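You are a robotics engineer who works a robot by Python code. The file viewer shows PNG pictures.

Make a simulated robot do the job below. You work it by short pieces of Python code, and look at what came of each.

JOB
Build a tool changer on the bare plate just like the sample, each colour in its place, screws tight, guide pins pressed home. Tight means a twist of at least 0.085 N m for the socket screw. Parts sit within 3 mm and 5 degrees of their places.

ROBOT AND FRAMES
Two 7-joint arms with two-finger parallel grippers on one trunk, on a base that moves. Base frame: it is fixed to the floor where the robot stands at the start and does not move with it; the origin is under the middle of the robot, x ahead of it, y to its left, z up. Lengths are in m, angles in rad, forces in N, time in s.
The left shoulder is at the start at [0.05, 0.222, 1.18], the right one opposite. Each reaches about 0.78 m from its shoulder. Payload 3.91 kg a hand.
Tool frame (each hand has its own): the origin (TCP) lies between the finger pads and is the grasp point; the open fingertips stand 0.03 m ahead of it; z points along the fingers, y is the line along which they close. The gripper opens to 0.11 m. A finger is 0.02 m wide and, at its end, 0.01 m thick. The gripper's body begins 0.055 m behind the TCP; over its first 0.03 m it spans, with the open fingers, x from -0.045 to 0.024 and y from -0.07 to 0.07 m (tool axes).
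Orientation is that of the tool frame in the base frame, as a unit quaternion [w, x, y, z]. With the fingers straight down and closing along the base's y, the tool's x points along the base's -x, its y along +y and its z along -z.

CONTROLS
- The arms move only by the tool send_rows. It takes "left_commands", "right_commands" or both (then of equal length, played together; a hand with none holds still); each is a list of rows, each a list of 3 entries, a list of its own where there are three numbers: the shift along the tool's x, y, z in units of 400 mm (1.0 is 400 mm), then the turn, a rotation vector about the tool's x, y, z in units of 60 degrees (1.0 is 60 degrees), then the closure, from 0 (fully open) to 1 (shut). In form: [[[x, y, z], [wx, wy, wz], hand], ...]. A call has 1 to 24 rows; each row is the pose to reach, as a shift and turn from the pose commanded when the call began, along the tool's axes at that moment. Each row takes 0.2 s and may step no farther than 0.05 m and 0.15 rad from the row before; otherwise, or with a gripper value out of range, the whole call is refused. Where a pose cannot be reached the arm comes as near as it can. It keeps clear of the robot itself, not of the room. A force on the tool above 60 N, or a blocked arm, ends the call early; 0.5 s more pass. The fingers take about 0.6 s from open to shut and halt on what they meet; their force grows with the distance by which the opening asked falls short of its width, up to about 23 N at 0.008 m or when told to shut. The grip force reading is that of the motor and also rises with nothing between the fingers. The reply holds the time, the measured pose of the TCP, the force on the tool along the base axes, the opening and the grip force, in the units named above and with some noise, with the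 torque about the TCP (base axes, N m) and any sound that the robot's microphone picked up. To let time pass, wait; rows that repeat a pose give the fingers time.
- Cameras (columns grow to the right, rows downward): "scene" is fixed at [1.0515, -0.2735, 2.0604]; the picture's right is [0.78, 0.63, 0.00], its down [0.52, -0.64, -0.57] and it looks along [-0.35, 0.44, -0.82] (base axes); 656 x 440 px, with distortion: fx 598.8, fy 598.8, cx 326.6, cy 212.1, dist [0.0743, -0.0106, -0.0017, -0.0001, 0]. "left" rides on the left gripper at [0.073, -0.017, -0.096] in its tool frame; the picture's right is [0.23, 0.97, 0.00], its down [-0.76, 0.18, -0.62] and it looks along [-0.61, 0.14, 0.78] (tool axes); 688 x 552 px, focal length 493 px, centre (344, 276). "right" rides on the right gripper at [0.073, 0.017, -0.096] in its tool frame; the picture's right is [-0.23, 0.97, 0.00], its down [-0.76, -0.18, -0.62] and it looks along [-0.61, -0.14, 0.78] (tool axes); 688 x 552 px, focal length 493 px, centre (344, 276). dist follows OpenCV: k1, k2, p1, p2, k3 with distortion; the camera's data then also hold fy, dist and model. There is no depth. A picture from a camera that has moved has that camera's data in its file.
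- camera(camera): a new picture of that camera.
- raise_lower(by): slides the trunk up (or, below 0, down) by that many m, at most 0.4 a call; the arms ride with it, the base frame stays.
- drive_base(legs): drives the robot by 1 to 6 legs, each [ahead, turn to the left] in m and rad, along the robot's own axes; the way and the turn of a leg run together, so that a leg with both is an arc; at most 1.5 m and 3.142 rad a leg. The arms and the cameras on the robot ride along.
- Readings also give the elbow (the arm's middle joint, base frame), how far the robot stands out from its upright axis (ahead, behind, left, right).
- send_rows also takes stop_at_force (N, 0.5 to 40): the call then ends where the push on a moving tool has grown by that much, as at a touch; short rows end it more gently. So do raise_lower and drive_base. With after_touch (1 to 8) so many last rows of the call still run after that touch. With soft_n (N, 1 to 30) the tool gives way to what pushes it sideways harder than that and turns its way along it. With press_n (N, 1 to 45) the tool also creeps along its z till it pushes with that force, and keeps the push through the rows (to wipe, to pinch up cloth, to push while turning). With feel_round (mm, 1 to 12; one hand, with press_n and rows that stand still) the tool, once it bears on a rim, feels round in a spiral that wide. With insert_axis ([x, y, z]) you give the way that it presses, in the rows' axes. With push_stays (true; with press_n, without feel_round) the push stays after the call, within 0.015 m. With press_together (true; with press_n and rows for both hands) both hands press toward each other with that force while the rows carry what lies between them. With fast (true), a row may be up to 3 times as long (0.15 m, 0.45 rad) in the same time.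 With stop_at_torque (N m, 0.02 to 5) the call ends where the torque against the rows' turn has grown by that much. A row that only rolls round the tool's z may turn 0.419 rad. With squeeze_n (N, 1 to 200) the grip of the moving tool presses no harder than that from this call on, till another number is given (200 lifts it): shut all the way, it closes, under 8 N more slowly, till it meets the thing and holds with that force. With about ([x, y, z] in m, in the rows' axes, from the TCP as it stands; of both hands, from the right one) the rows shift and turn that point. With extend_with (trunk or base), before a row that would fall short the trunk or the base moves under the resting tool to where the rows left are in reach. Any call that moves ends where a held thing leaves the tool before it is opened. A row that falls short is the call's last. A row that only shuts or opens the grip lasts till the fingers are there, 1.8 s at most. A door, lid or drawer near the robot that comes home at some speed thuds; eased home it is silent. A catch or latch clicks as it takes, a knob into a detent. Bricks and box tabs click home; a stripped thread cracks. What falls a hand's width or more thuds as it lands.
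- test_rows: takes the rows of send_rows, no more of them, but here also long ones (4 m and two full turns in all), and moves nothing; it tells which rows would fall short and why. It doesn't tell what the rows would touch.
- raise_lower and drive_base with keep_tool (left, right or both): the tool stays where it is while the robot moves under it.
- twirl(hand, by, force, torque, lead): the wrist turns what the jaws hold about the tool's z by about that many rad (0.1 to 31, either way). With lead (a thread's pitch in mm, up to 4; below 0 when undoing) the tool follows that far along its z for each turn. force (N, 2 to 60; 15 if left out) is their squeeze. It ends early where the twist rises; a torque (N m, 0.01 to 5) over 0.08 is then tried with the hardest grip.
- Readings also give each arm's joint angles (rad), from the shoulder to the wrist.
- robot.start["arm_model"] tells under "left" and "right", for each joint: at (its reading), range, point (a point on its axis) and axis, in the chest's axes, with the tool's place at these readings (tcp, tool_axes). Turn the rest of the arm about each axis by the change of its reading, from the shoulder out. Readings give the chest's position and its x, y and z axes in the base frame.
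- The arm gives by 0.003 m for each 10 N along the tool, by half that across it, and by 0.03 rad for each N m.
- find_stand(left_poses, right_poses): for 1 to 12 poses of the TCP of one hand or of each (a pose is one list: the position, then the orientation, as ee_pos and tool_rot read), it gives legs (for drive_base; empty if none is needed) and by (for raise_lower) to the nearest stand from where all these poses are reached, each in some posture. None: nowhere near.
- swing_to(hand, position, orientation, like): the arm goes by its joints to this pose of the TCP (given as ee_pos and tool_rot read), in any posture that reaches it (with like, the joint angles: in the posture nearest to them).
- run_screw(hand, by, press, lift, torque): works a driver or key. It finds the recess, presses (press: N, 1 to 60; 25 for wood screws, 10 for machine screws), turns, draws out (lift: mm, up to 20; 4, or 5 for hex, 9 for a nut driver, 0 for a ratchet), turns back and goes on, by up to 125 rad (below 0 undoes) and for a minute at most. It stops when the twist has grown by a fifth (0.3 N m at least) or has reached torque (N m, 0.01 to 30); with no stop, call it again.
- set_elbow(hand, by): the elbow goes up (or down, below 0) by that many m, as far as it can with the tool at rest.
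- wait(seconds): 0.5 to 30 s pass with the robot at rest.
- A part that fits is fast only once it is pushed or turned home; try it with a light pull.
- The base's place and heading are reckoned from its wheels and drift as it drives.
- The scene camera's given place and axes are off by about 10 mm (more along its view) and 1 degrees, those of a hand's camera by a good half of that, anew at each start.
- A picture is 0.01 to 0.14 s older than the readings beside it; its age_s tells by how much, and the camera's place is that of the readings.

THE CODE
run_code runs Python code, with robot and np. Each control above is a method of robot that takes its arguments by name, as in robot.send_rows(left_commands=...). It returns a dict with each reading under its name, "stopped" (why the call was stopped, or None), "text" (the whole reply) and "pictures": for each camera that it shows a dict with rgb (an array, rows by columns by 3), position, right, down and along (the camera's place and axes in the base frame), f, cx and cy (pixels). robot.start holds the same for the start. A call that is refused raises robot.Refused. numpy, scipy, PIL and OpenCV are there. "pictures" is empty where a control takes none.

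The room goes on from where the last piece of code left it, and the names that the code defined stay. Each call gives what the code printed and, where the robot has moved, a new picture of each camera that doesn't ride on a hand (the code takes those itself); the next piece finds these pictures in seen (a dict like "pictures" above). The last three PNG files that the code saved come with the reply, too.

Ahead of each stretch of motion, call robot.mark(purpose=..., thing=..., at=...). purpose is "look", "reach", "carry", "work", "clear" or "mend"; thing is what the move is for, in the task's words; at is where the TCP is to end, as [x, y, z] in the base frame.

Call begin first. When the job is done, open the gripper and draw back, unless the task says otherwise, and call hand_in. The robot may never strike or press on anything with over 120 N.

Request:
begin()

```text
The code runs in /workdir/runs/start0.
time: 0.0
left_ee_pos: [0.3851, 0.4215, 1.1147]
left_tool_rot: [0.0, -0.001, 1.0, 0.0]
left_ft_force: [-0.4, -0.1, 0.8]
left_wrist_torque: [0.01, -0.02, 0.01]
left_finger_gap: 0.11
left_gripper_force: 0.1
left_joint angles: [-0.328, 1.965, 0.445, 1.73, 1.953, -1.597, 0.316]
left_elbow: [0.1088, 0.4945, 1.2902]
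right_ee_pos: [0.4028, 0.0022, 1.1852]
right_tool_rot: [0.001, 0.0, 1.0, 0.0]
right_ft_force: [0.4, 0.2, -0.2]
right_wrist_torque: [0.0, -0.02, 0.01]
right_finger_gap: 0.1098
right_gripper_force: 0.1
right_joint angles: [1.974, 0.206, -1.435, 1.466, -1.19, 1.817, -1.806]
right_elbow: [0.321, -0.2617, 1.2994]
trunk travel left (down, up): [-0.422, 0.061]
robot x, y, heading: [0.0013, -0.0012, -0.002]
stands out: [0.449, 0.293, 0.561, 0.324]
chest position: [-0.0007, 0.0007, 1.1801]
chest axes: [[1.0, 0.0, 0.0], [0.0, 1.0, 0.0], [0.0, 0.0, 1.0]]
at 0 s; pictures: scene
```

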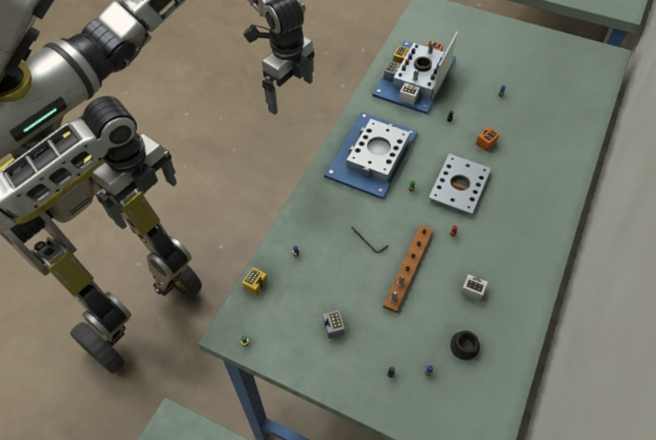

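```python
from PIL import Image
import cv2, json
print(robot.start.keys())
print(robot.start['text'])
print(robot.start['arm_model'])
p=robot.start['pictures']['scene']
print({k:v for k,v in p.items() if k!='rgb'})
im=Image.fromarray(p['rgb'])
im.crop((300,10,560,230)).resize((1300,1100),Image.BICUBIC).save('a.png')
for h in ['left','right']:
    r=robot.camera(camera=h)
    q=r['pictures'][h]
    print({k:v for k,v in q.items() if k!='rgb'})
    Image.fromarray(q['rgb']).save(h+'.png')
```

```text
dict_keys(['stopped', 'text', 'time', 'left_ee_pos', 'left_tool_rot', 'left_ft_force', 'left_wrist_torque', 'left_finger_gap', 'left_gripper_force', 'left_joint angles', 'left_elbow', 'right_ee_pos', 'right_tool_rot', 'right_ft_force', 'right_wrist_torque', 'right_finger_gap', 'right_gripper_force', 'right_joint angles', 'right_elbow', 'trunk travel left (down, up)', 'robot x, y, heading', 'stands out', 'chest position', 'chest axes', 'pictures', 'arm_model'])
time: 0.0
left_ee_pos: [0.3851, 0.4215, 1.1147]
left_tool_rot: [0.0, -0.001, 1.0, 0.0]
left_ft_force: [-0.4, -0.1, 0.8]
left_wrist_torque: [0.01, -0.02, 0.01]
left_finger_gap: 0.11
left_gripper_force: 0.1
left_joint angles: [-0.328, 1.965, 0.445, 1.73, 1.953, -1.597, 0.316]
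left_elbow: [0.1088, 0.4945, 1.2902]
right_ee_pos: [0.4028, 0.0022, 1.1852]
right_tool_rot: [0.001, 0.0, 1.0, 0.0]
right_ft_force: [0.4, 0.2, -0.2]
right_wrist_torque: [0.0, -0.02, 0.01]
right_finger_gap: 0.1098
right_gripper_force: 0.1
right_joint angles: [1.974, 0.206, -1.435, 1.466, -1.19, 1.817, -1.806]
right_elbow: [0.321, -0.2617, 1.2994]
trunk travel left (down, up): [-0.422, 0.061]
robot x, y, heading: [0.0013, -0.0012, -0.002]
stands out: [0.449, 0.293, 0.561, 0.324]
chest position: [-0.0007, 0.0007, 1.1801]
chest axes: [[1.0, 0.0, 0.0], [0.0, 1.0, 0.0], [0.0, 0.0, 1.0]]
{'left': {'at': [-0.32847, 1.96542, 0.44541, 1.73032, 1.95285, -1.59698, 0.3166], 'range': [[-1.15192, 2.96706], [-0.40143, 2.56563], [-2.56563, 2.56563], [0.03491, 2.51327], [-2.86234, 2.86234], [-2.00713, 2.00713], [-3.00197, 3.00197]], 'point': [[0.05, 0.1578, 0.0], [0.05, 0.2222, 0.0], [0.0611, 0.3047, 0.0325], [0.1066, 0.4936, 0.11], [0.1997, 0.4828, 0.1199], [0.3858, 0.422, 0.1251], [0.3858, 0.422, 0.0701]], 'axis': [[0.0, -1.0, 0.0], [0.9465, 0.0, -0.3227], [-0.1241, -0.9231, -0.364], [0.139, 0.347, -0.9275], [-0.9503, 0.3102, -0.0264], [-0.3103, -0.9506, -0.0001], [-0.0002, -0.0001, 1.0]], 'slides': [False, False, False, False, False, False, False], 'tcp': [0.3859, 0.422, -0.0649], 'tool_axes': [[-1.0, -0.0011, -0.0002], [-0.0011, 1.0, 0.0001], [0.0002, 0.0001, -1.0]]}, 'right': {'at': [1.97327, 0.20525, -1.43466, 1.4659, -1.19049, 1.81636, -1.80589], 'range': [[-1.15192, 2.96706], [-0.40143, 2.56563], [-2.56563, 2.56563], [0.03491, 2.51327], [-2.86234, 2.86234], [-2.00713, 2.00713], [-3.00197, 3.00197]], 'point': [[0.05, -0.1578, 0.0], [0.05, -0.2222, 0.0], [0.1304, -0.2404, 0.0342], [0.3207, -0.2635, 0.1182], [0.3592, -0.1826, 0.1478], [0.4035, 0.0021, 0.1954], [0.4035, 0.0021, 0.1404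]], 'axis': [[0.0, -1.0, 0.0], [0.3917, 0.0, -0.9201], [0.9008, -0.2038, 0.3835], [-0.4135, -0.1329, 0.9007], [0.2262, 0.9433, 0.243], [-0.9724, 0.2332, 0.0001], [-0.0001, 0.0, -1.0]], 'slides': [False, False, False, False, False, False, False], 'tcp': [0.4035, 0.0021, 0.0054], 'tool_axes': [[-1.0, 0.0002, 0.0001], [0.0002, 1.0, 0.0], [-0.0001, 0.0, -1.0]]}}
{'position': array([ 1.0515, -0.2735,  2.0604]), 'right': array([0.7805, 0.6251, 0.    ]), 'down': array([ 0.515 , -0.643 , -0.5669]), 'along': array([-0.3544,  0.4425, -0.8238]), 'f': 598.8, 'cx': 326.6, 'cy': 212.1, 'fy': 598.8, 'dist': array([ 0.0743, -0.0106, -0.0017, -0.0001,  0.    ]), 'model': 'radial', 'age_s': 0.104}
{'position': array([0.314 , 0.4049, 1.2106]), 'right': array([-2.292e-01,  9.734e-01, -2.000e-04]), 'down': array([0.7607, 0.1792, 0.624 ]), 'along': array([ 0.6074,  0.1428, -0.7814]), 'f': 493.1, 'cx': 344.0, 'cy': 276.0, 'age_s': 0.041}
{'position': array([0.3308, 0.0185, 1.2808]), 'right': array([ 2.271e-01,  9.739e-01, -9.000e-04]), 'down': array([ 0.7615, -0.177 ,  0.6235]), 'along': array([ 0.6071, -0.1423, -0.7818]), 'f': 493.1, 'cx': 344.0, 'cy': 276.0, 'age_s': 0.029}
at 0 s; pictures: a.png, left.png, right.png
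```

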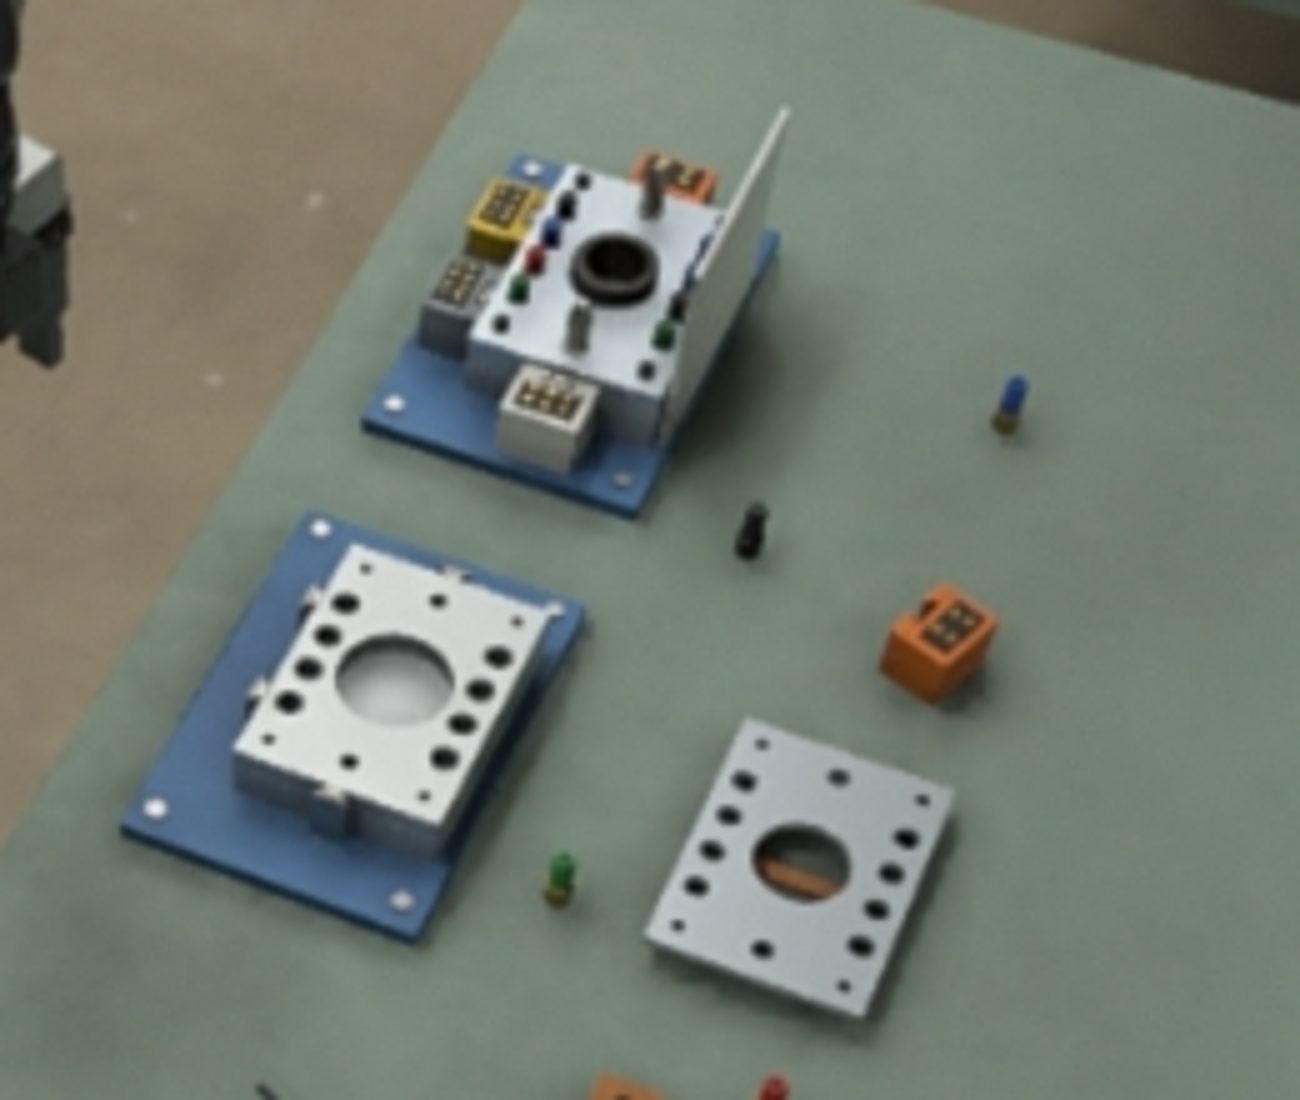

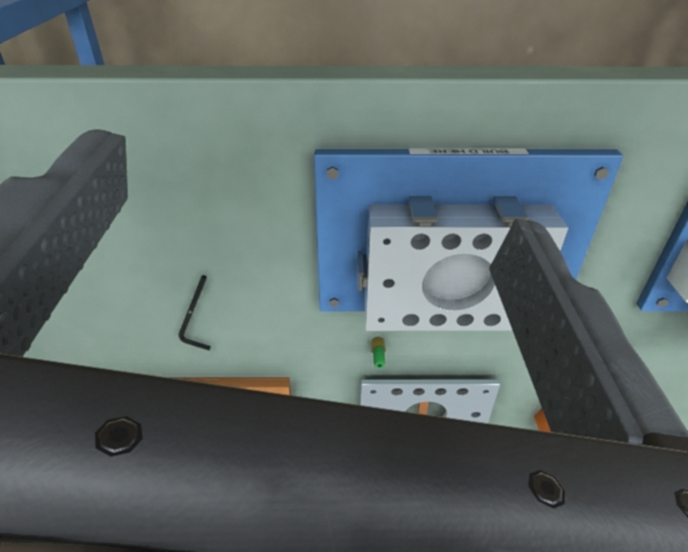

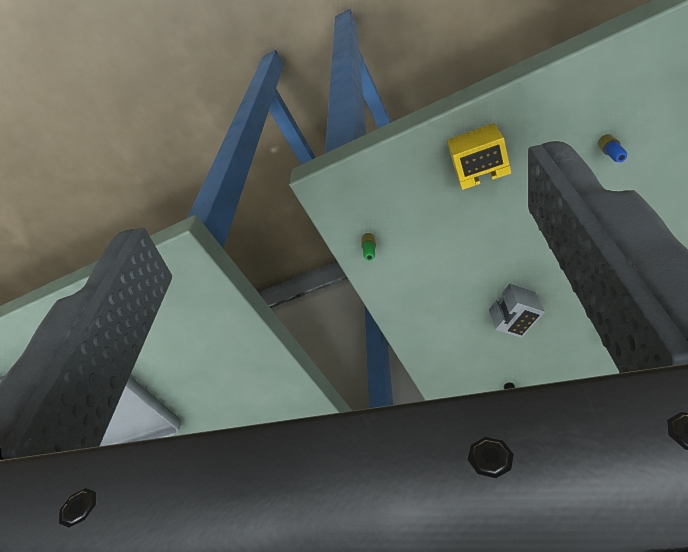

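```python
def avgpic(cam,n=6):
    ims=[]
    for i in range(n):
        q=robot.camera(camera=cam)['pictures'][cam]
        ims.append(q['rgb'].astype(np.float32))
    q=dict(q); q['rgb']=np.clip(np.mean(ims,0),0,255).astype(np.uint8)
    return q
def crop(q,box,s,name):
    im=Image.fromarray(q['rgb']).crop(box)
    im.resize((int(im.width*s),int(im.height*s)),Image.LANCZOS).save(name)
S0=avgpic('scene',10)
L0=avgpic('left',4);R0=avgpic('right',4)
crop(S0,(360,20,480,125),10,'a.png')
crop(S0,(340,200,520,390),6,'b.png')
crop(S0,(220,220,380,370),6,'c.png')
```

```text
at 0 s; pictures: a.png, b.png, c.png
```

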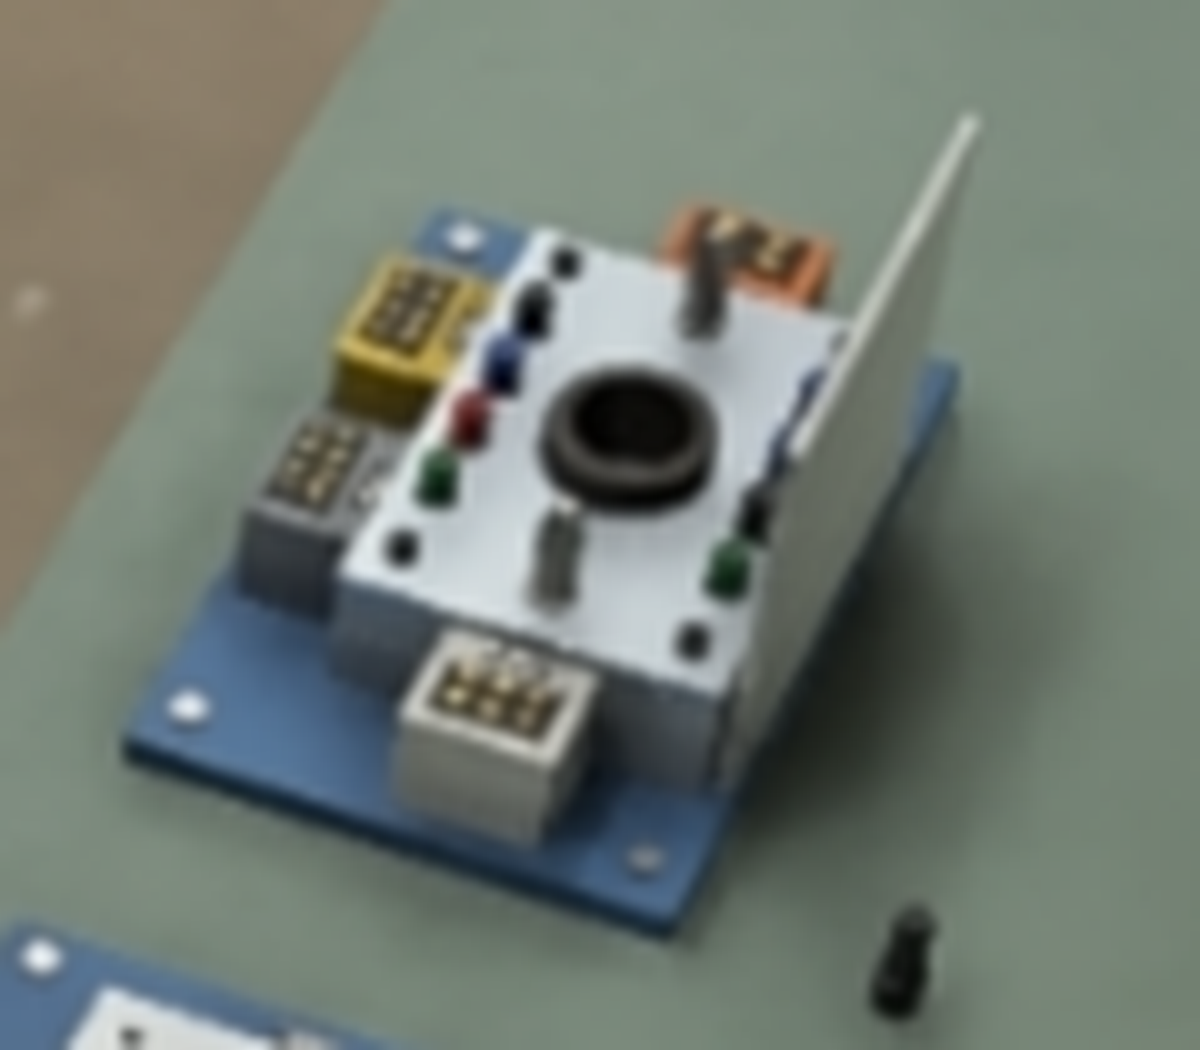

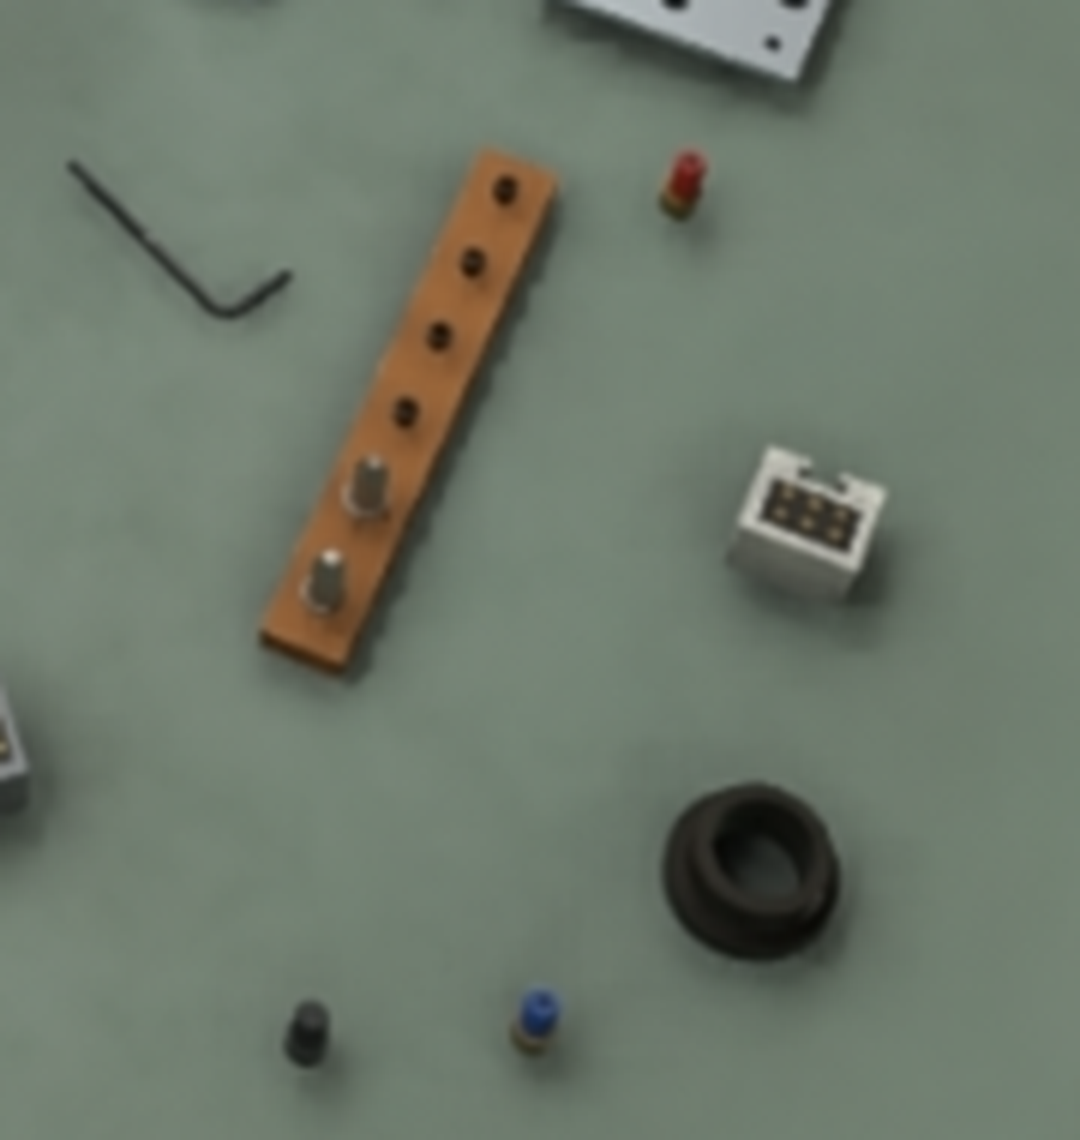

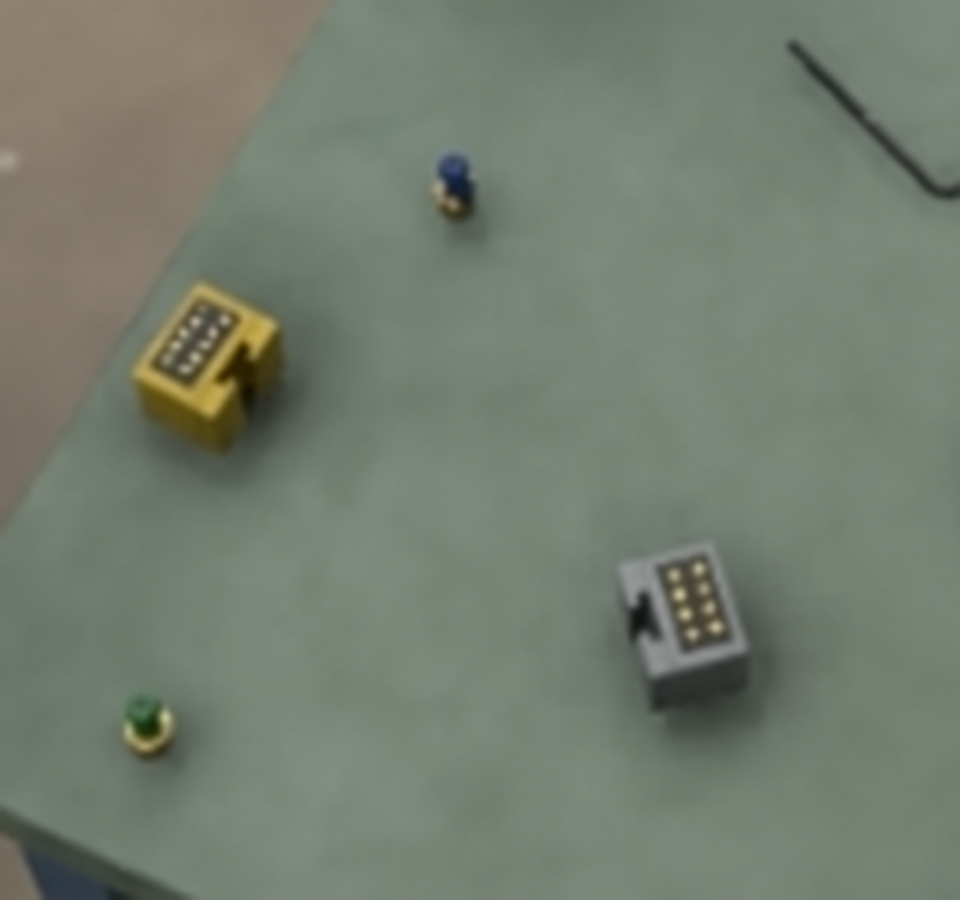

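```python
from scipy.spatial.transform import Rotation as Rot
def ray(q,u,v):
    if 'dist' in q and q.get('dist') is not None:
        K=np.array([[q['f'],0,q['cx']],[0,q.get('fy',q['f']),q['cy']],[0,0,1.]])
        x,y=cv2.undistortPoints(np.array([[[u,v]]],float),K,np.array(q['dist'],float)).ravel()
    else:
        x=(u-q['cx'])/q['f'];y=(v-q['cy'])/q['f']
    d=x*np.array(q['right'])+y*np.array(q['down'])+np.array(q['along'])
    return np.array(q['position'],float),d/np.linalg.norm(d)
def onz(q,u,v,z):
    o,d=ray(q,u,v);return o+d*(z-o[2])/d[2]
def tri(obs):
    A=np.zeros((3,3));b=np.zeros(3);rs=[ray(*o) for o in obs]
    for o,d in rs:
        M=np.eye(3)-np.outer(d,d);A+=M;b+=M@o
    p=np.linalg.solve(A,b)
    return p,[np.linalg.norm(np.cross(p-o,d)) for o,d in rs]
def proj(q,P):
    P=np.atleast_2d(P)-np.array(q['position'])
    x=P@np.array(q['right']);y=P@np.array(q['down']);z=P@np.array(q['along'])
    x=x/z;y=y/z
    if q.get('dist') is not None:
        k1,k2,p1,p2,k3=q['dist'];r2=x*x+y*y;s=1+k1*r2+k2*r2*r2
        x,y=x*s+2*p1*x*y+p2*(r2+2*x*x),y*s+p1*(r2+2*y*y)+2*p2*x*y
    return np.stack([q['cx']+q['f']*x,q['cy']+q['f']*y],1)
np.set_printoptions(precision=4,suppress=True,linewidth=150)
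for n,s,l in [('bolt nr',(331,171.5),(333,173)),('bolt nl',(364,115.5),(601,173)),('bolt fr',(380.3,190),(334,302)),('pin r',(369.7,162.2),(389,283)),('screw nr',(353.6,157.7),(387,241.5)),('screw fr',(384.8,169),(381,320)),('key end',(352,227.5),(205,276)),('key tip',(388,246),(209,348))]:
    print(n,tri([(S0,*s),(L0,*l)]))
for n,s,l in [('green',(244,338.5),(370,256)),('blue',(295.6,248),(620,156)),('corner',(200,346),(291,183)),('yellow',(252.7,277),(482,161))]:
    print(n,tri([(S0,*s),(R0,*l)]))
crop(L0,(300,130,688,440),3.3,'a.png')
crop(R0,(340,100,660,400),3.5,'b.png')
```

```text
bolt nr (array([0.4784, 0.4437, 0.8939]), [np.float64(0.01124882678854028), np.float64(0.011248826788540263)])
bolt nl (array([0.4345, 0.639 , 0.8913]), [np.float64(0.016361899067693562), np.float64(0.01636189906769333)])
bolt fr (array([0.6057, 0.4747, 0.8866]), [np.float64(0.013552614202144255), np.float64(0.013552614202144575)])
pin r (array([0.5487, 0.5067, 0.9179]), [np.float64(0.013340586098390986), np.float64(0.01334058609839072)])
screw nr (array([0.5097, 0.4929, 0.9201]), [np.float64(0.012808164800727684), np.float64(0.012808164800727516)])
screw fr (array([0.5899, 0.5125, 0.9168]), [np.float64(0.01382830344370161), np.float64(0.013828303443701579)])
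key end (array([0.6114, 0.3565, 0.8737]), [np.float64(0.010648619541183213), np.float64(0.01064861954118328)])
key tip (array([0.7071, 0.3667, 0.8719]), [np.float64(0.012200753908393524), np.float64(0.01220075390839356)])
green (array([ 0.6135, -0.0112,  0.8983]), [np.float64(0.010680601743512352), np.float64(0.010680601743512354)])
blue (array([0.56  , 0.217 , 0.8953]), [np.float64(0.013072108331761721), np.float64(0.0130721083317617)])
corner (array([ 0.5385, -0.0711,  0.864 ]), [np.float64(0.01031216234483078), np.float64(0.0103121623448308)])
yellow (array([0.535 , 0.1006, 0.9032]), [np.float64(0.012213428099910249), np.float64(0.012213428099910176)])
at 0 s; pictures: a.png, b.png
```

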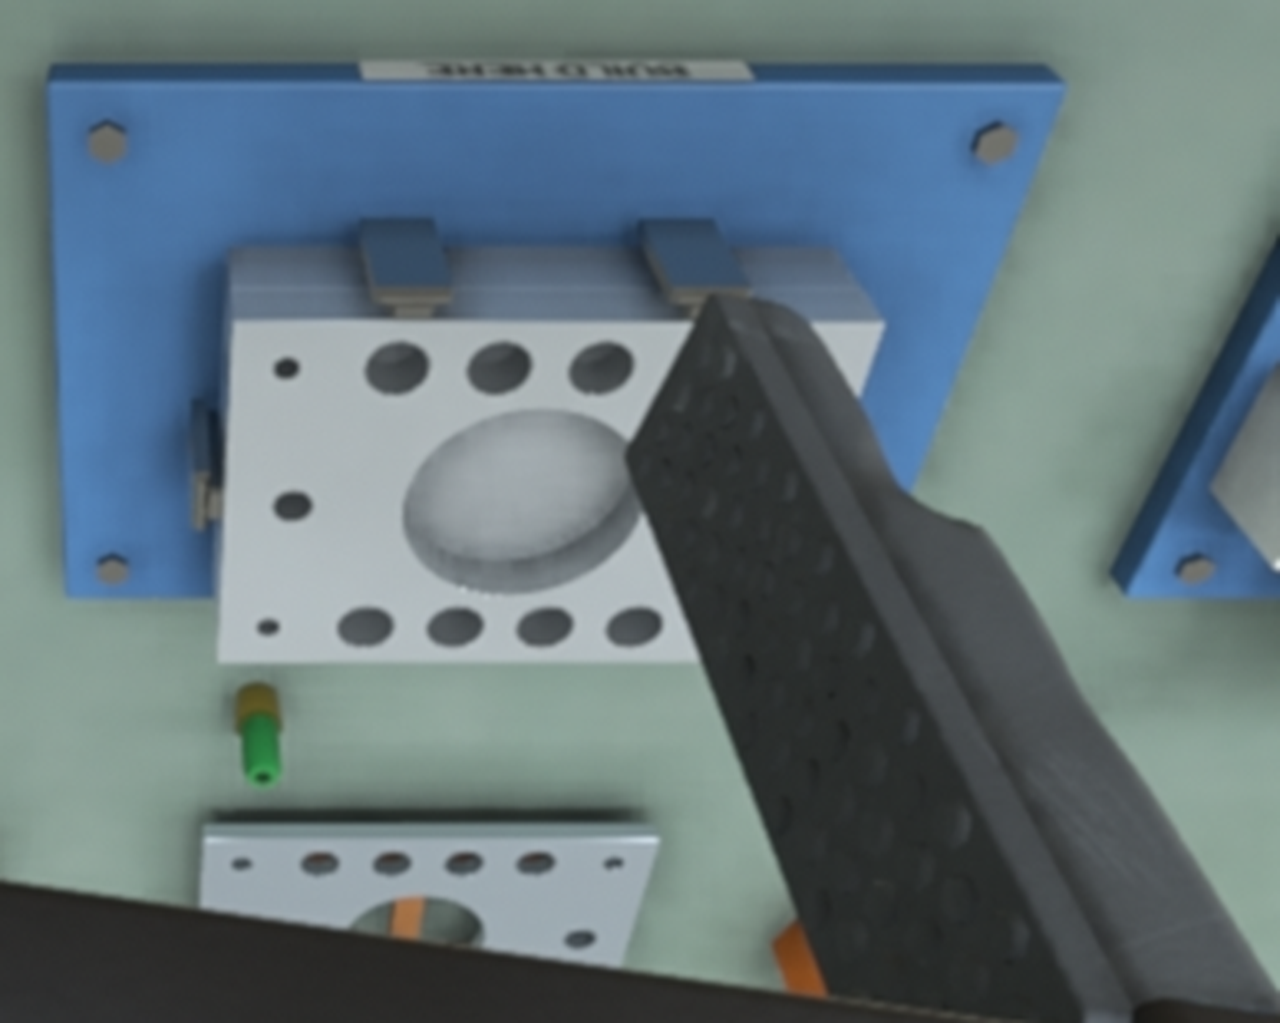

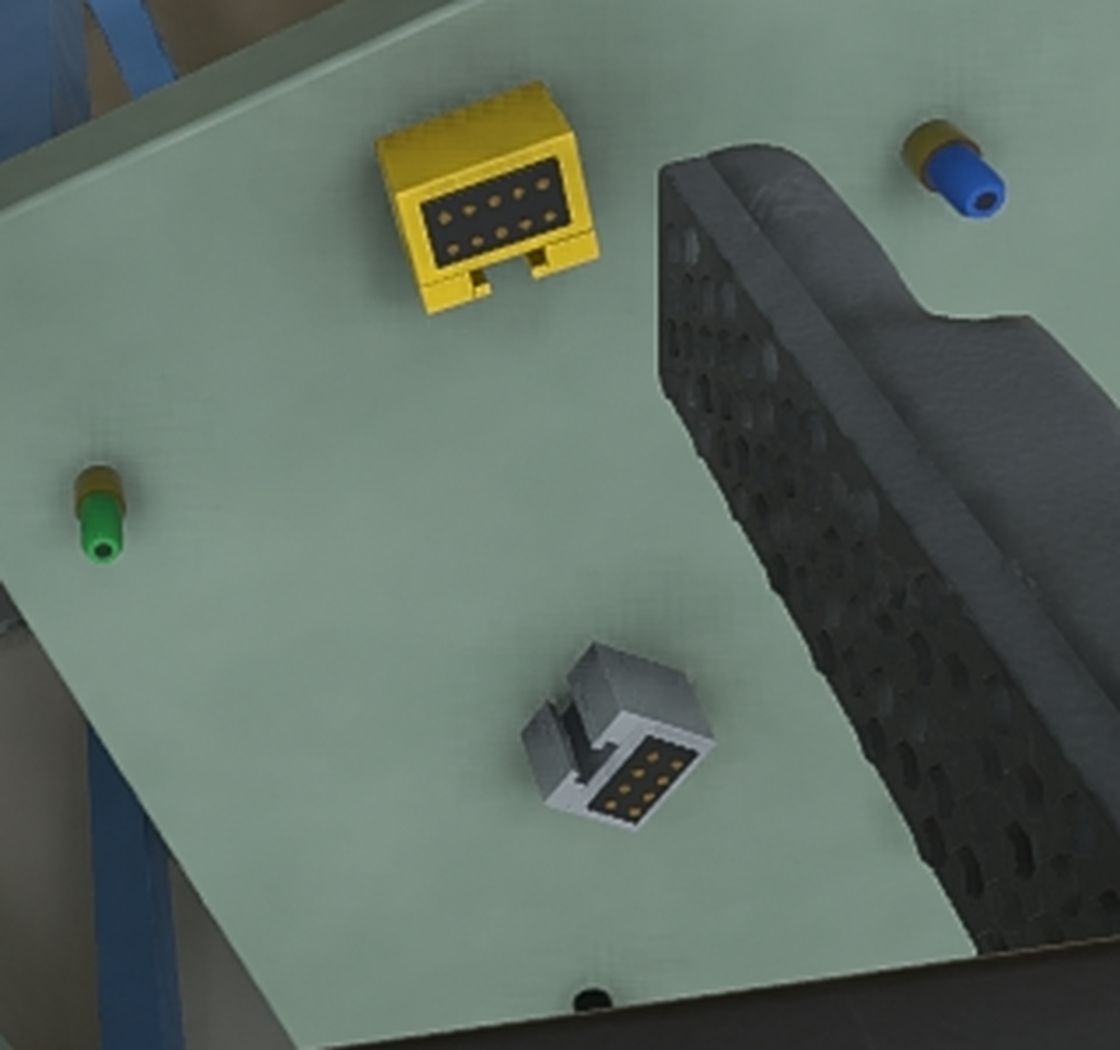

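```python
ZT=0.87
pts={'green1':(244.5,342.5,0.005),'yellow':(252.7,277,.03),'blue1':(295.6,253,.005),'grey':(334,321,.03),'black1':(391,374,.005),'blue2':(429,372.5,.005),'ring':(465,345.5,.01),'white':(475,285,.03),'red':(453.3,233.5,.005),'green2':(412,188.5,.005),'cover':(460.3,182.3,.018),'orange':(488,134,.03),'black2':(450,119,.005),'blue3':(501.5,94,.005),'body':(379,145.7,.048),'sample':(423,63,.07),'scr1':(424.3,231.7,.02),'scr4':(407.5,268.7,.02),'pin1':(401.3,283.5,.02),'pin2':(394,299,.02),'keyend':(352,227.5,0),'keybend':(377,252.5,0),'keytip':(388,246,0),'corner':(200,346,0),'farcorner':(630,50,0),'edge':(412,0,0),'bench2corner':(164,399,0),'card top r':(440,65,.16),'card top l':(457,31.5,.16),'card bot r':(433.5,99,.01)}
for k,(u,v,h) in pts.items():
    print(k,onz(S0,u,v,ZT+h))
```

```text
green1 [ 0.6143 -0.001   0.875 ]
yellow [0.5339 0.1144 0.9   ]
blue1 [0.5573 0.2298 0.875 ]
grey [0.7369 0.144  0.9   ]
black1 [0.8909 0.1349 0.875 ]
blue2 [0.9486 0.1855 0.875 ]
ring [0.9755 0.2781 0.88  ]
white [0.9221 0.4008 0.9   ]
red [0.8108 0.5009 0.875 ]
green2 [0.6618 0.5499 0.875 ]
cover [0.7476 0.6302 0.888 ]
orange [0.7236 0.7981 0.9   ]
black2 [0.6103 0.8053 0.875 ]
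blue3 [0.6707 0.9712 0.875 ]
body [0.5363 0.5795 0.918 ]
sample [0.4667 0.8757 0.94  ]
scr1 [0.7591 0.4535 0.89  ]
scr4 [0.784  0.3483 0.89  ]
pin1 [0.7943 0.3092 0.89  ]
pin2 [0.8033 0.2685 0.89  ]
keyend [0.6141 0.369  0.87  ]
keybend [0.7007 0.3503 0.87  ]
keytip [0.7103 0.3804 0.87  ]
corner [ 0.5454 -0.0628  0.87  ]
farcorner [0.8681 1.3544 0.87  ]
edge [0.2434 1.1648 0.87  ]
bench2corner [ 0.569 -0.183  0.87 ]
card top r [0.5508 0.8034 1.03  ]
card top l [0.5168 0.9365 1.03  ]
card bot r [0.5373 0.8359 0.88  ]
at 0 s; pictures: none, as the robot has not moved
```

```python
TH=np.radians(13.6)
def Rz(a): return Rot.from_euler('z',a).as_matrix()
RD=np.diag([-1.,1,-1])
def Rtool(yaw,lean=0):
    # yaw about vertical; lean>0: fingers point forward (away from camera side)
    return Rz(yaw)@Rot.from_euler('y',-lean).as_matrix()@RD
def quat(R):
    x,y,z,w=Rot.from_matrix(R).as_quat();return [float(w),float(x),float(y),float(z)]
def mat(q): return Rot.from_quat([q[1],q[2],q[3],q[0]]).as_matrix()
P={k:onz(S0,u,v,ZT+h) for k,(u,v,h) in pts.items()}
for k in P: print(k,Rz(-TH)@P[k])
def pose(k,z,yaw=0,lean=0): return [float(P[k][0]),float(P[k][1]),z]+quat(Rtool(TH+yaw,lean))
for lean in [0,0.2,0.35]:
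    r=robot.find_stand(left_poses=[pose('body',0.96),pose('cover',0.92),pose('blue3',0.92,0,lean),pose('orange',.92)],right_poses=[pose('body',0.96),pose('ring',0.92,0,lean),pose('white',.92,0,lean),pose('yellow',.92),pose('green1',.92),pose('scr1',.92)])
    print(r['text'])
print(robot.find_stand(right_poses=[pose('ring',0.92)])['text'])
crop(S0,(0,0,330,400),3,'a.png')
```

```text
green1 [ 0.5968 -0.1454  0.875 ]
yellow [ 0.5458 -0.0144  0.9   ]
blue1 [0.5957 0.0924 0.875 ]
grey [ 0.7501 -0.0333  0.9   ]
black1 [ 0.8976 -0.0784  0.875 ]
blue2 [ 0.9656 -0.0427  0.875 ]
ring [1.0135 0.0409 0.88  ]
white [0.9905 0.1728 0.9   ]
red [0.9058 0.2962 0.875 ]
green2 [0.7725 0.3789 0.875 ]
cover [0.8748 0.4367 0.888 ]
orange [0.8909 0.6056 0.9   ]
black2 [0.7826 0.6392 0.875 ]
blue3 [0.8803 0.7863 0.875 ]
body [0.6575 0.4371 0.918 ]
sample [0.6595 0.7414 0.94  ]
scr1 [0.8445 0.2623 0.89  ]
scr4 [0.8439 0.1542 0.89  ]
pin1 [0.8447 0.1138 0.89  ]
pin2 [0.8439 0.0721 0.89  ]
keyend [0.6836 0.2142 0.87  ]
keybend [0.7634 0.1757 0.87  ]
keytip [0.7799 0.2027 0.87  ]
corner [ 0.5153 -0.1893  0.87  ]
farcorner [1.1623 1.1123 0.87  ]
edge [0.5105 1.0749 0.87  ]
bench2corner [ 0.5101 -0.3116  0.87  ]
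card top r [0.7243 0.6513 1.03  ]
card top l [0.7225 0.7887 1.03  ]
card bot r [0.7188 0.6861 0.88  ]
legs: None
by: None
legs: None
by: None
legs: None
by: None
legs: [[0.0, 0.927], [0.375, 0.0], [0.0, 0.12]]
by: 0.0
at 0 s; pictures: scene, a.png
```

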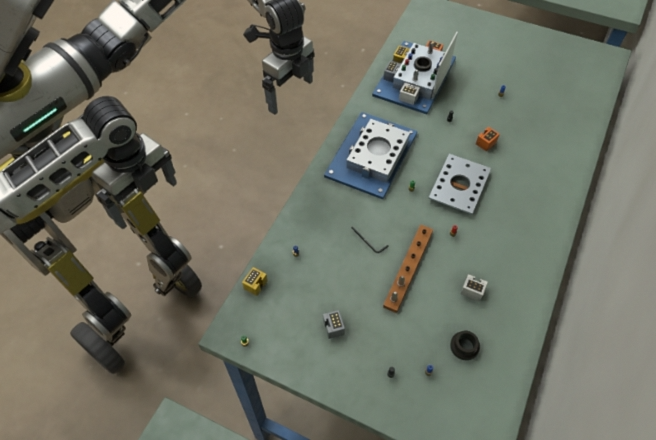

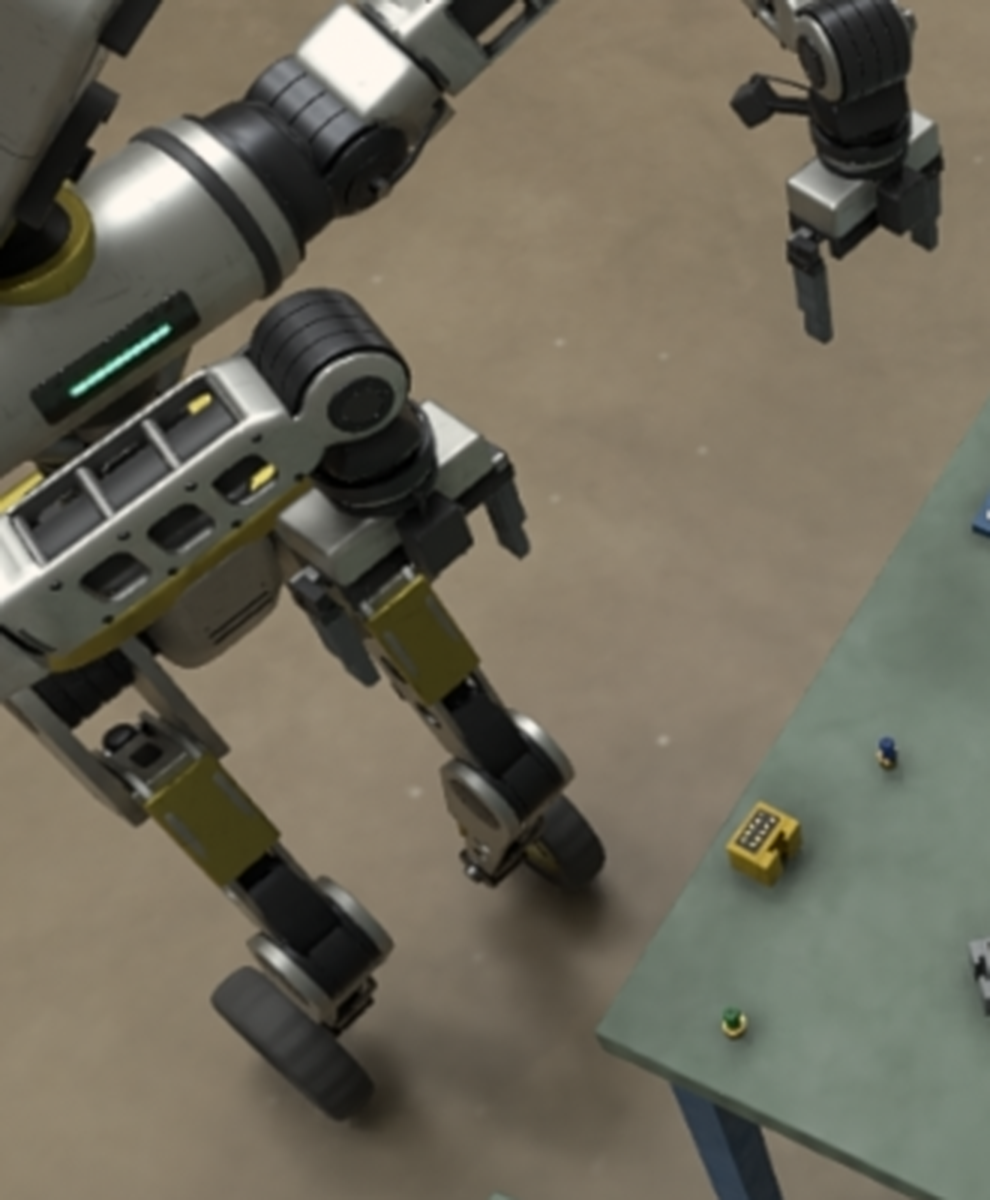

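```python
def ony(q,u,v,y):
    o,d=ray(q,u,v);return o+d*(y-o[1])/d[1]
print('led',ony(S0,38,119,0),'pelvis vent',ony(S0,81,205,0),'kneeR',ony(S0,128,318,-0.14),'kneeL',ony(S0,188,260,0.16))
print('wheelR',onz(S0,97,347,0.12),'wheelL',onz(S0,185,278,0.12))
def standof(r):
    if r['legs'] is None: return None
    x=y=h=0
    for a,t in r['legs']:
        if abs(t)<1e-6: x+=a*np.cos(h);y+=a*np.sin(h)
        else: x+=a/t*(np.sin(h+t)-np.sin(h));y-=a/t*(np.cos(h+t)-np.cos(h))
        h+=t
    return (Rz(-TH)@[x,y,0])[:2],round(np.degrees(h-TH),1),r['by']
def poseT(X,Y,z,yaw=0,lean=0): return [float(v) for v in Rz(TH)@[X,Y,z]]+quat(Rtool(TH+yaw,lean))
for X in [0.8,0.85,0.88,0.91,0.94,0.97,1.0,1.05]:
    print(X,standof(robot.find_stand(left_poses=[poseT(X,0.52,0.92)],right_poses=[poseT(X,0.08,0.92)])),standof(robot.find_stand(right_poses=[poseT(X+0.1,0.08,0.92)])))
```

```text
led [0.1544 0.     1.2357] pelvis vent [0.1099 0.     0.923 ] kneeR [ 0.4928 -0.14    1.0693] kneeL [0.1863 0.16   0.536 ]
wheelR [-0.0414 -0.1453  0.12  ] wheelL [-0.0034  0.219   0.12  ]
0.8 (array([0.3444, 0.1483]), np.float64(1.4), 0.0) (array([0.3444, 0.1483]), np.float64(16.4), 0.0)
0.85 (array([0.3622, 0.2209]), np.float64(1.4), 0.0) (array([0.2893, 0.2386]), np.float64(46.4), 0.0)
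0.88 (array([0.38  , 0.2935]), np.float64(1.4), 0.0) (array([0.2893, 0.2386]), np.float64(46.4), 0.0)
0.91 (array([0.38  , 0.2935]), np.float64(1.4), -0.1) (array([0.307 , 0.3114]), np.float64(46.4), 0.0)
0.94 (array([0.38  , 0.2935]), np.float64(1.4), -0.1) (array([0.307 , 0.3114]), np.float64(46.4), 0.0)
0.97 (array([0.38  , 0.2935]), np.float64(1.4), -0.1) None
1.0 None None
1.05 None None
at 0 s; pictures: scene
```

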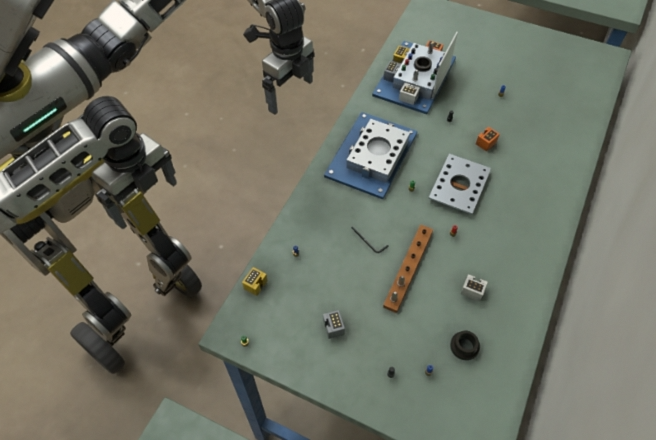

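```python
from scipy.optimize import least_squares
AM=robot.start['arm_model']
def fk(h,q,pts=False):
    m=AM[h];R=np.eye(3);t=np.zeros(3);out=[]
    for i in range(7):
        a=np.array(m['axis'][i]);a=a/np.linalg.norm(a);p=np.array(m['point'][i]);d=q[i]-m['at'][i]
        out.append(R@p+t)
        K=np.array([[0,-a[2],a[1]],[a[2],0,-a[0]],[-a[1],a[0],0]]);Ri=np.eye(3)+np.sin(d)*K+(1-np.cos(d))*K@K
        t=t+R@(p-Ri@p);R=R@Ri
    p=R@np.array(m['tcp'])+t;Rt=R@np.array(m['tool_axes']).T
    return (p,Rt,out) if pts else (p,Rt)
def ik(h,p,R,q0=None,w=0.002):
    m=AM[h];rg=np.array(m['range']);q0=np.array(m['at'] if q0 is None else q0)
    q0=np.clip(q0,rg[:,0]+.031,rg[:,1]-.031)
    def f(q):
        a,b=fk(h,q);return np.r_[a-p,0.2*Rot.from_matrix(b@R.T).as_rotvec(),w*(q-q0)]
    s=least_squares(f,q0,bounds=(rg[:,0]+.03,rg[:,1]-.03));e=f(s.x)
    return s.x,np.linalg.norm(e[:3]),np.linalg.norm(e[3:6])/.2
for h in ['left','right']:
    print(h,[ (round(e,2),round(np.linalg.norm(fk(h,[0,0.5,0,e,0,0,0],True)[2][5]-np.array(AM[h]['point'][1])),3)) for e in [0.035,0.2,0.4,0.6,1,2,2.5]])
PT={k:Rz(-TH)@P[k] for k in P}
for stand in [(0.33,0.28,1.18),(0.34,0.28,1.12)]:
  print(stand)
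  for h,ks in [('right',['green1','yellow','blue1','grey','black1','blue2','ring','white','red','scr1','pin2','keyend','body']),('left',['green2','red','cover','orange','black2','blue3','scr1','pin2','keyend','body'])]:
    for k in ks:
        p=np.array([PT[k][0],PT[k][1],0.91])-stand
        d=p-np.array(AM[h]['point'][1]);yaw=np.arctan2(d[1],d[0])
        for lean in [0,0.1,0.2,0.3,0.4,0.5,0.6]:
            q,e,er=ik(h,p,Rtool(0 if lean==0 else yaw,lean))
            if e<0.0005 and q[3]>0.35:break
        print(h,k,lean,round(e,4),q.round(2))
```

```text
left [(0.04, np.float64(0.586)), (0.2, np.float64(0.587)), (0.4, np.float64(0.582)), (0.6, np.float64(0.571)), (1, np.float64(0.533)), (2, np.float64(0.35)), (2.5, np.float64(0.223))]
right [(0.04, np.float64(0.586)), (0.2, np.float64(0.587)), (0.4, np.float64(0.582)), (0.6, np.float64(0.571)), (1, np.float64(0.533)), (2, np.float64(0.35)), (2.5, np.float64(0.223))]
(0.33, 0.28, 1.18)
right green1 0 0.0 [ 1.54  1.79 -1.85  2.17 -1.74  1.32 -2.74]
right yellow 0.6 0.0854 [ 1.51  0.96 -2.54  2.48 -2.83  1.57 -0.79]
right blue1 0 0.0 [ 1.49  1.02 -1.86  2.46 -1.88  1.38 -1.67]
right grey 0 0.0 [ 1.55  1.12 -1.81  1.83 -1.65  1.32 -2.42]
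right black1 0 0.0 [ 1.48  0.71 -1.72  0.93 -1.5   1.37 -2.92]
right blue2 0.1 0.0001 [ 1.46  0.38 -1.7   0.43 -1.48  1.31 -2.92]
right ring 0.4 0.0001 [ 1.46  0.34 -1.74  0.65 -1.62  0.98 -2.75]
right white 0.3 0.0001 [ 1.46  0.1  -1.74  0.59 -1.58  1.1  -2.81]
right red 0 0.0002 [ 1.45 -0.24 -1.74  0.38 -1.48  1.41 -2.52]
right scr1 0 0.0 [ 1.51  0.14 -1.75  1.15 -1.55  1.37 -2.14]
right pin2 0 0.0 [ 1.52  0.66 -1.76  1.42 -1.58  1.35 -2.38]
right keyend 0 0.0 [ 1.51  0.5  -1.78  2.   -1.72  1.38 -1.62]
right body 0 0.0 [ 1.52 -0.27 -1.79  1.38 -1.58  1.36 -1.49]
left green2 0.6 0.0317 [-1.12  2.54  0.68  2.17  0.71 -0.66  1.7 ]
left red 0.6 0.1236 [-1.12  2.54  0.78  1.89  1.06 -0.4   1.24]
left cover 0.6 0.0374 [-1.12  2.54  0.63  1.86  0.95 -0.52  1.52]
left orange 0.4 0.0 [-1.12  2.53  0.44  1.49  1.7  -0.55  0.98]
left black2 0 0.0 [-1.07  2.25  0.54  1.62  1.91 -0.96  0.45]
left blue3 0.4 0.0003 [-1.12  2.43  0.15  1.17  2.3  -0.49  0.53]
left scr1 0.6 0.1193 [-1.12  2.54  0.8   2.02  0.97 -0.42  1.29]
left pin2 0.6 0.257 [-1.12  2.54  0.94  2.08  1.09 -0.3   1.03]
left keyend 0.6 0.1148 [-1.12  2.54  0.84  2.34  0.77 -0.48  1.38]
left body 0 0.0 [-1.12  2.53  0.74  2.22  1.55 -0.92  1.46]
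(0.34, 0.28, 1.12)
right green1 0 0.0 [ 1.67  1.87 -1.73  2.24 -1.63  1.54 -2.77]
right yellow 0.6 0.0909 [ 1.35  1.63 -1.54  2.48 -1.91  1.4  -1.81]
right blue1 0.6 0.0718 [ 1.33  1.04 -1.52  2.48 -2.05  1.49 -1.85]
right grey 0 0.0 [ 1.65  1.18 -1.73  1.91 -1.57  1.48 -2.41]
right black1 0 0.0 [ 1.6   0.78 -1.7   1.06 -1.5   1.48 -2.87]
right blue2 0.1 0.0001 [ 1.58  0.5  -1.7   0.68 -1.51  1.4  -2.79]
right ring 0.3 0.0001 [ 1.56  0.34 -1.71  0.64 -1.56  1.2  -2.79]
right white 0.2 0.0001 [ 1.56  0.08 -1.7   0.56 -1.52  1.3  -2.85]
right red 0 0.0001 [ 1.58 -0.12 -1.7   0.64 -1.46  1.5  -2.39]
right scr1 0 0.0 [ 1.61  0.18 -1.7   1.25 -1.5   1.47 -2.08]
right pin2 0 0.0 [ 1.61  0.7  -1.7   1.51 -1.53  1.47 -2.34]
right keyend 0 0.0 [ 1.62  0.52 -1.69  2.07 -1.58  1.47 -1.59]
right body 0 0.0 [ 1.65 -0.25 -1.7   1.45 -1.48  1.43 -1.45]
left green2 0.6 0.0034 [-1.12  2.54  0.88  2.21  0.91 -0.88  1.58]
left red 0.6 0.0898 [-1.12  2.54  0.9   1.88  1.19 -0.51  1.13]
left cover 0.6 0.0047 [-1.12  2.54  0.8   1.86  1.11 -0.73  1.37]
left orange 0.1 0.0 [-1.12  2.49  0.65  1.28  2.09 -1.04  0.56]
left black2 0 0.0 [-0.88  2.19  0.52  1.7   1.93 -1.1   0.46]
left blue3 0.1 0.0004 [-1.12  2.47  0.19  0.87  2.62 -1.04  0.22]
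left scr1 0.6 0.0867 [-1.12  2.54  0.94  2.02  1.11 -0.54  1.18]
left pin2 0.6 0.2279 [-1.12  2.54  1.04  2.07  1.2  -0.36  0.95]
left keyend 0.6 0.0852 [-1.12  2.54  1.    2.37  0.95 -0.59  1.28]
left body 0 0.0 [-0.88  2.53  0.73  2.3   1.78 -0.93  1.38]
at 0 s; pictures: none, as the robot has not moved
```

```python
rs=[robot.camera(camera='right') for i in range(6)]
print(rs[0]['text'])
for r in rs: print(r.get('right_ee_pos'),r.get('right_tool_rot'),r.get('right_joint angles'),r['pictures']['right']['position'],r['pictures']['right']['along'])
print(onz(L0,10,79,0.87),onz(L0,680,80,0.87))
a,b=onz(L0,10,79,0.87),onz(L0,680,80,0.87);print(np.degrees(np.arctan2(-(b-a)[0],(b-a)[1])),Rz(-TH)@a)
a,b=onz(R0,291,184,0.87),onz(R0,686,9,0.87);print(np.degrees(np.arctan2(-(b-a)[0],(b-a)[1])),Rz(-TH)@a)
def overlay(q,Ps,name,box=None,s=2,col=(255,0,0)):
    box=box or (0,0,q['rgb'].shape[1],q['rgb'].shape[0])
    im=Image.fromarray(q['rgb']).crop(box);im=np.array(im.resize((int(im.width*s),int(im.height*s)),Image.LANCZOS))
    for u,v in proj(q,Ps):
        cv2.circle(im,(int(round((u+.5-box[0])*s)),int(round((v+.5-box[1])*s))),2,col,-1)
    Image.fromarray(im).save(name)
for h,q in [('left',L0),('right',R0)]:
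    p=np.array(robot.start[h+'_ee_pos']);R=mat(robot.start[h+'_tool_rot'])
    overlay(q,[p+R@[x,y,z] for x in(-.01,.01) for y in (-.055,.055) for z in (0.03,0.02,0.01,0,-.01,-.02)],h+'.png')
```

```text
taken
None None None [0.3308 0.0185 1.2808] [ 0.6071 -0.1423 -0.7818]
None None None [0.3308 0.0185 1.2808] [ 0.6071 -0.1423 -0.7818]
None None None [0.3308 0.0185 1.2808] [ 0.6071 -0.1423 -0.7818]
None None None [0.3308 0.0185 1.2808] [ 0.6071 -0.1423 -0.7818]
None None None [0.3308 0.0185 1.2808] [ 0.6071 -0.1423 -0.7818]
None None None [0.3308 0.0185 1.2808] [ 0.6071 -0.1423 -0.7818]
[0.4656 0.2105 0.87  ] [0.3632 0.648  0.87  ]
13.170161398066307 [0.5021 0.0951 0.87  ]
12.417766357020916 [ 0.4988 -0.2023  0.87  ]
at 0 s; pictures: left.png, right.png
```

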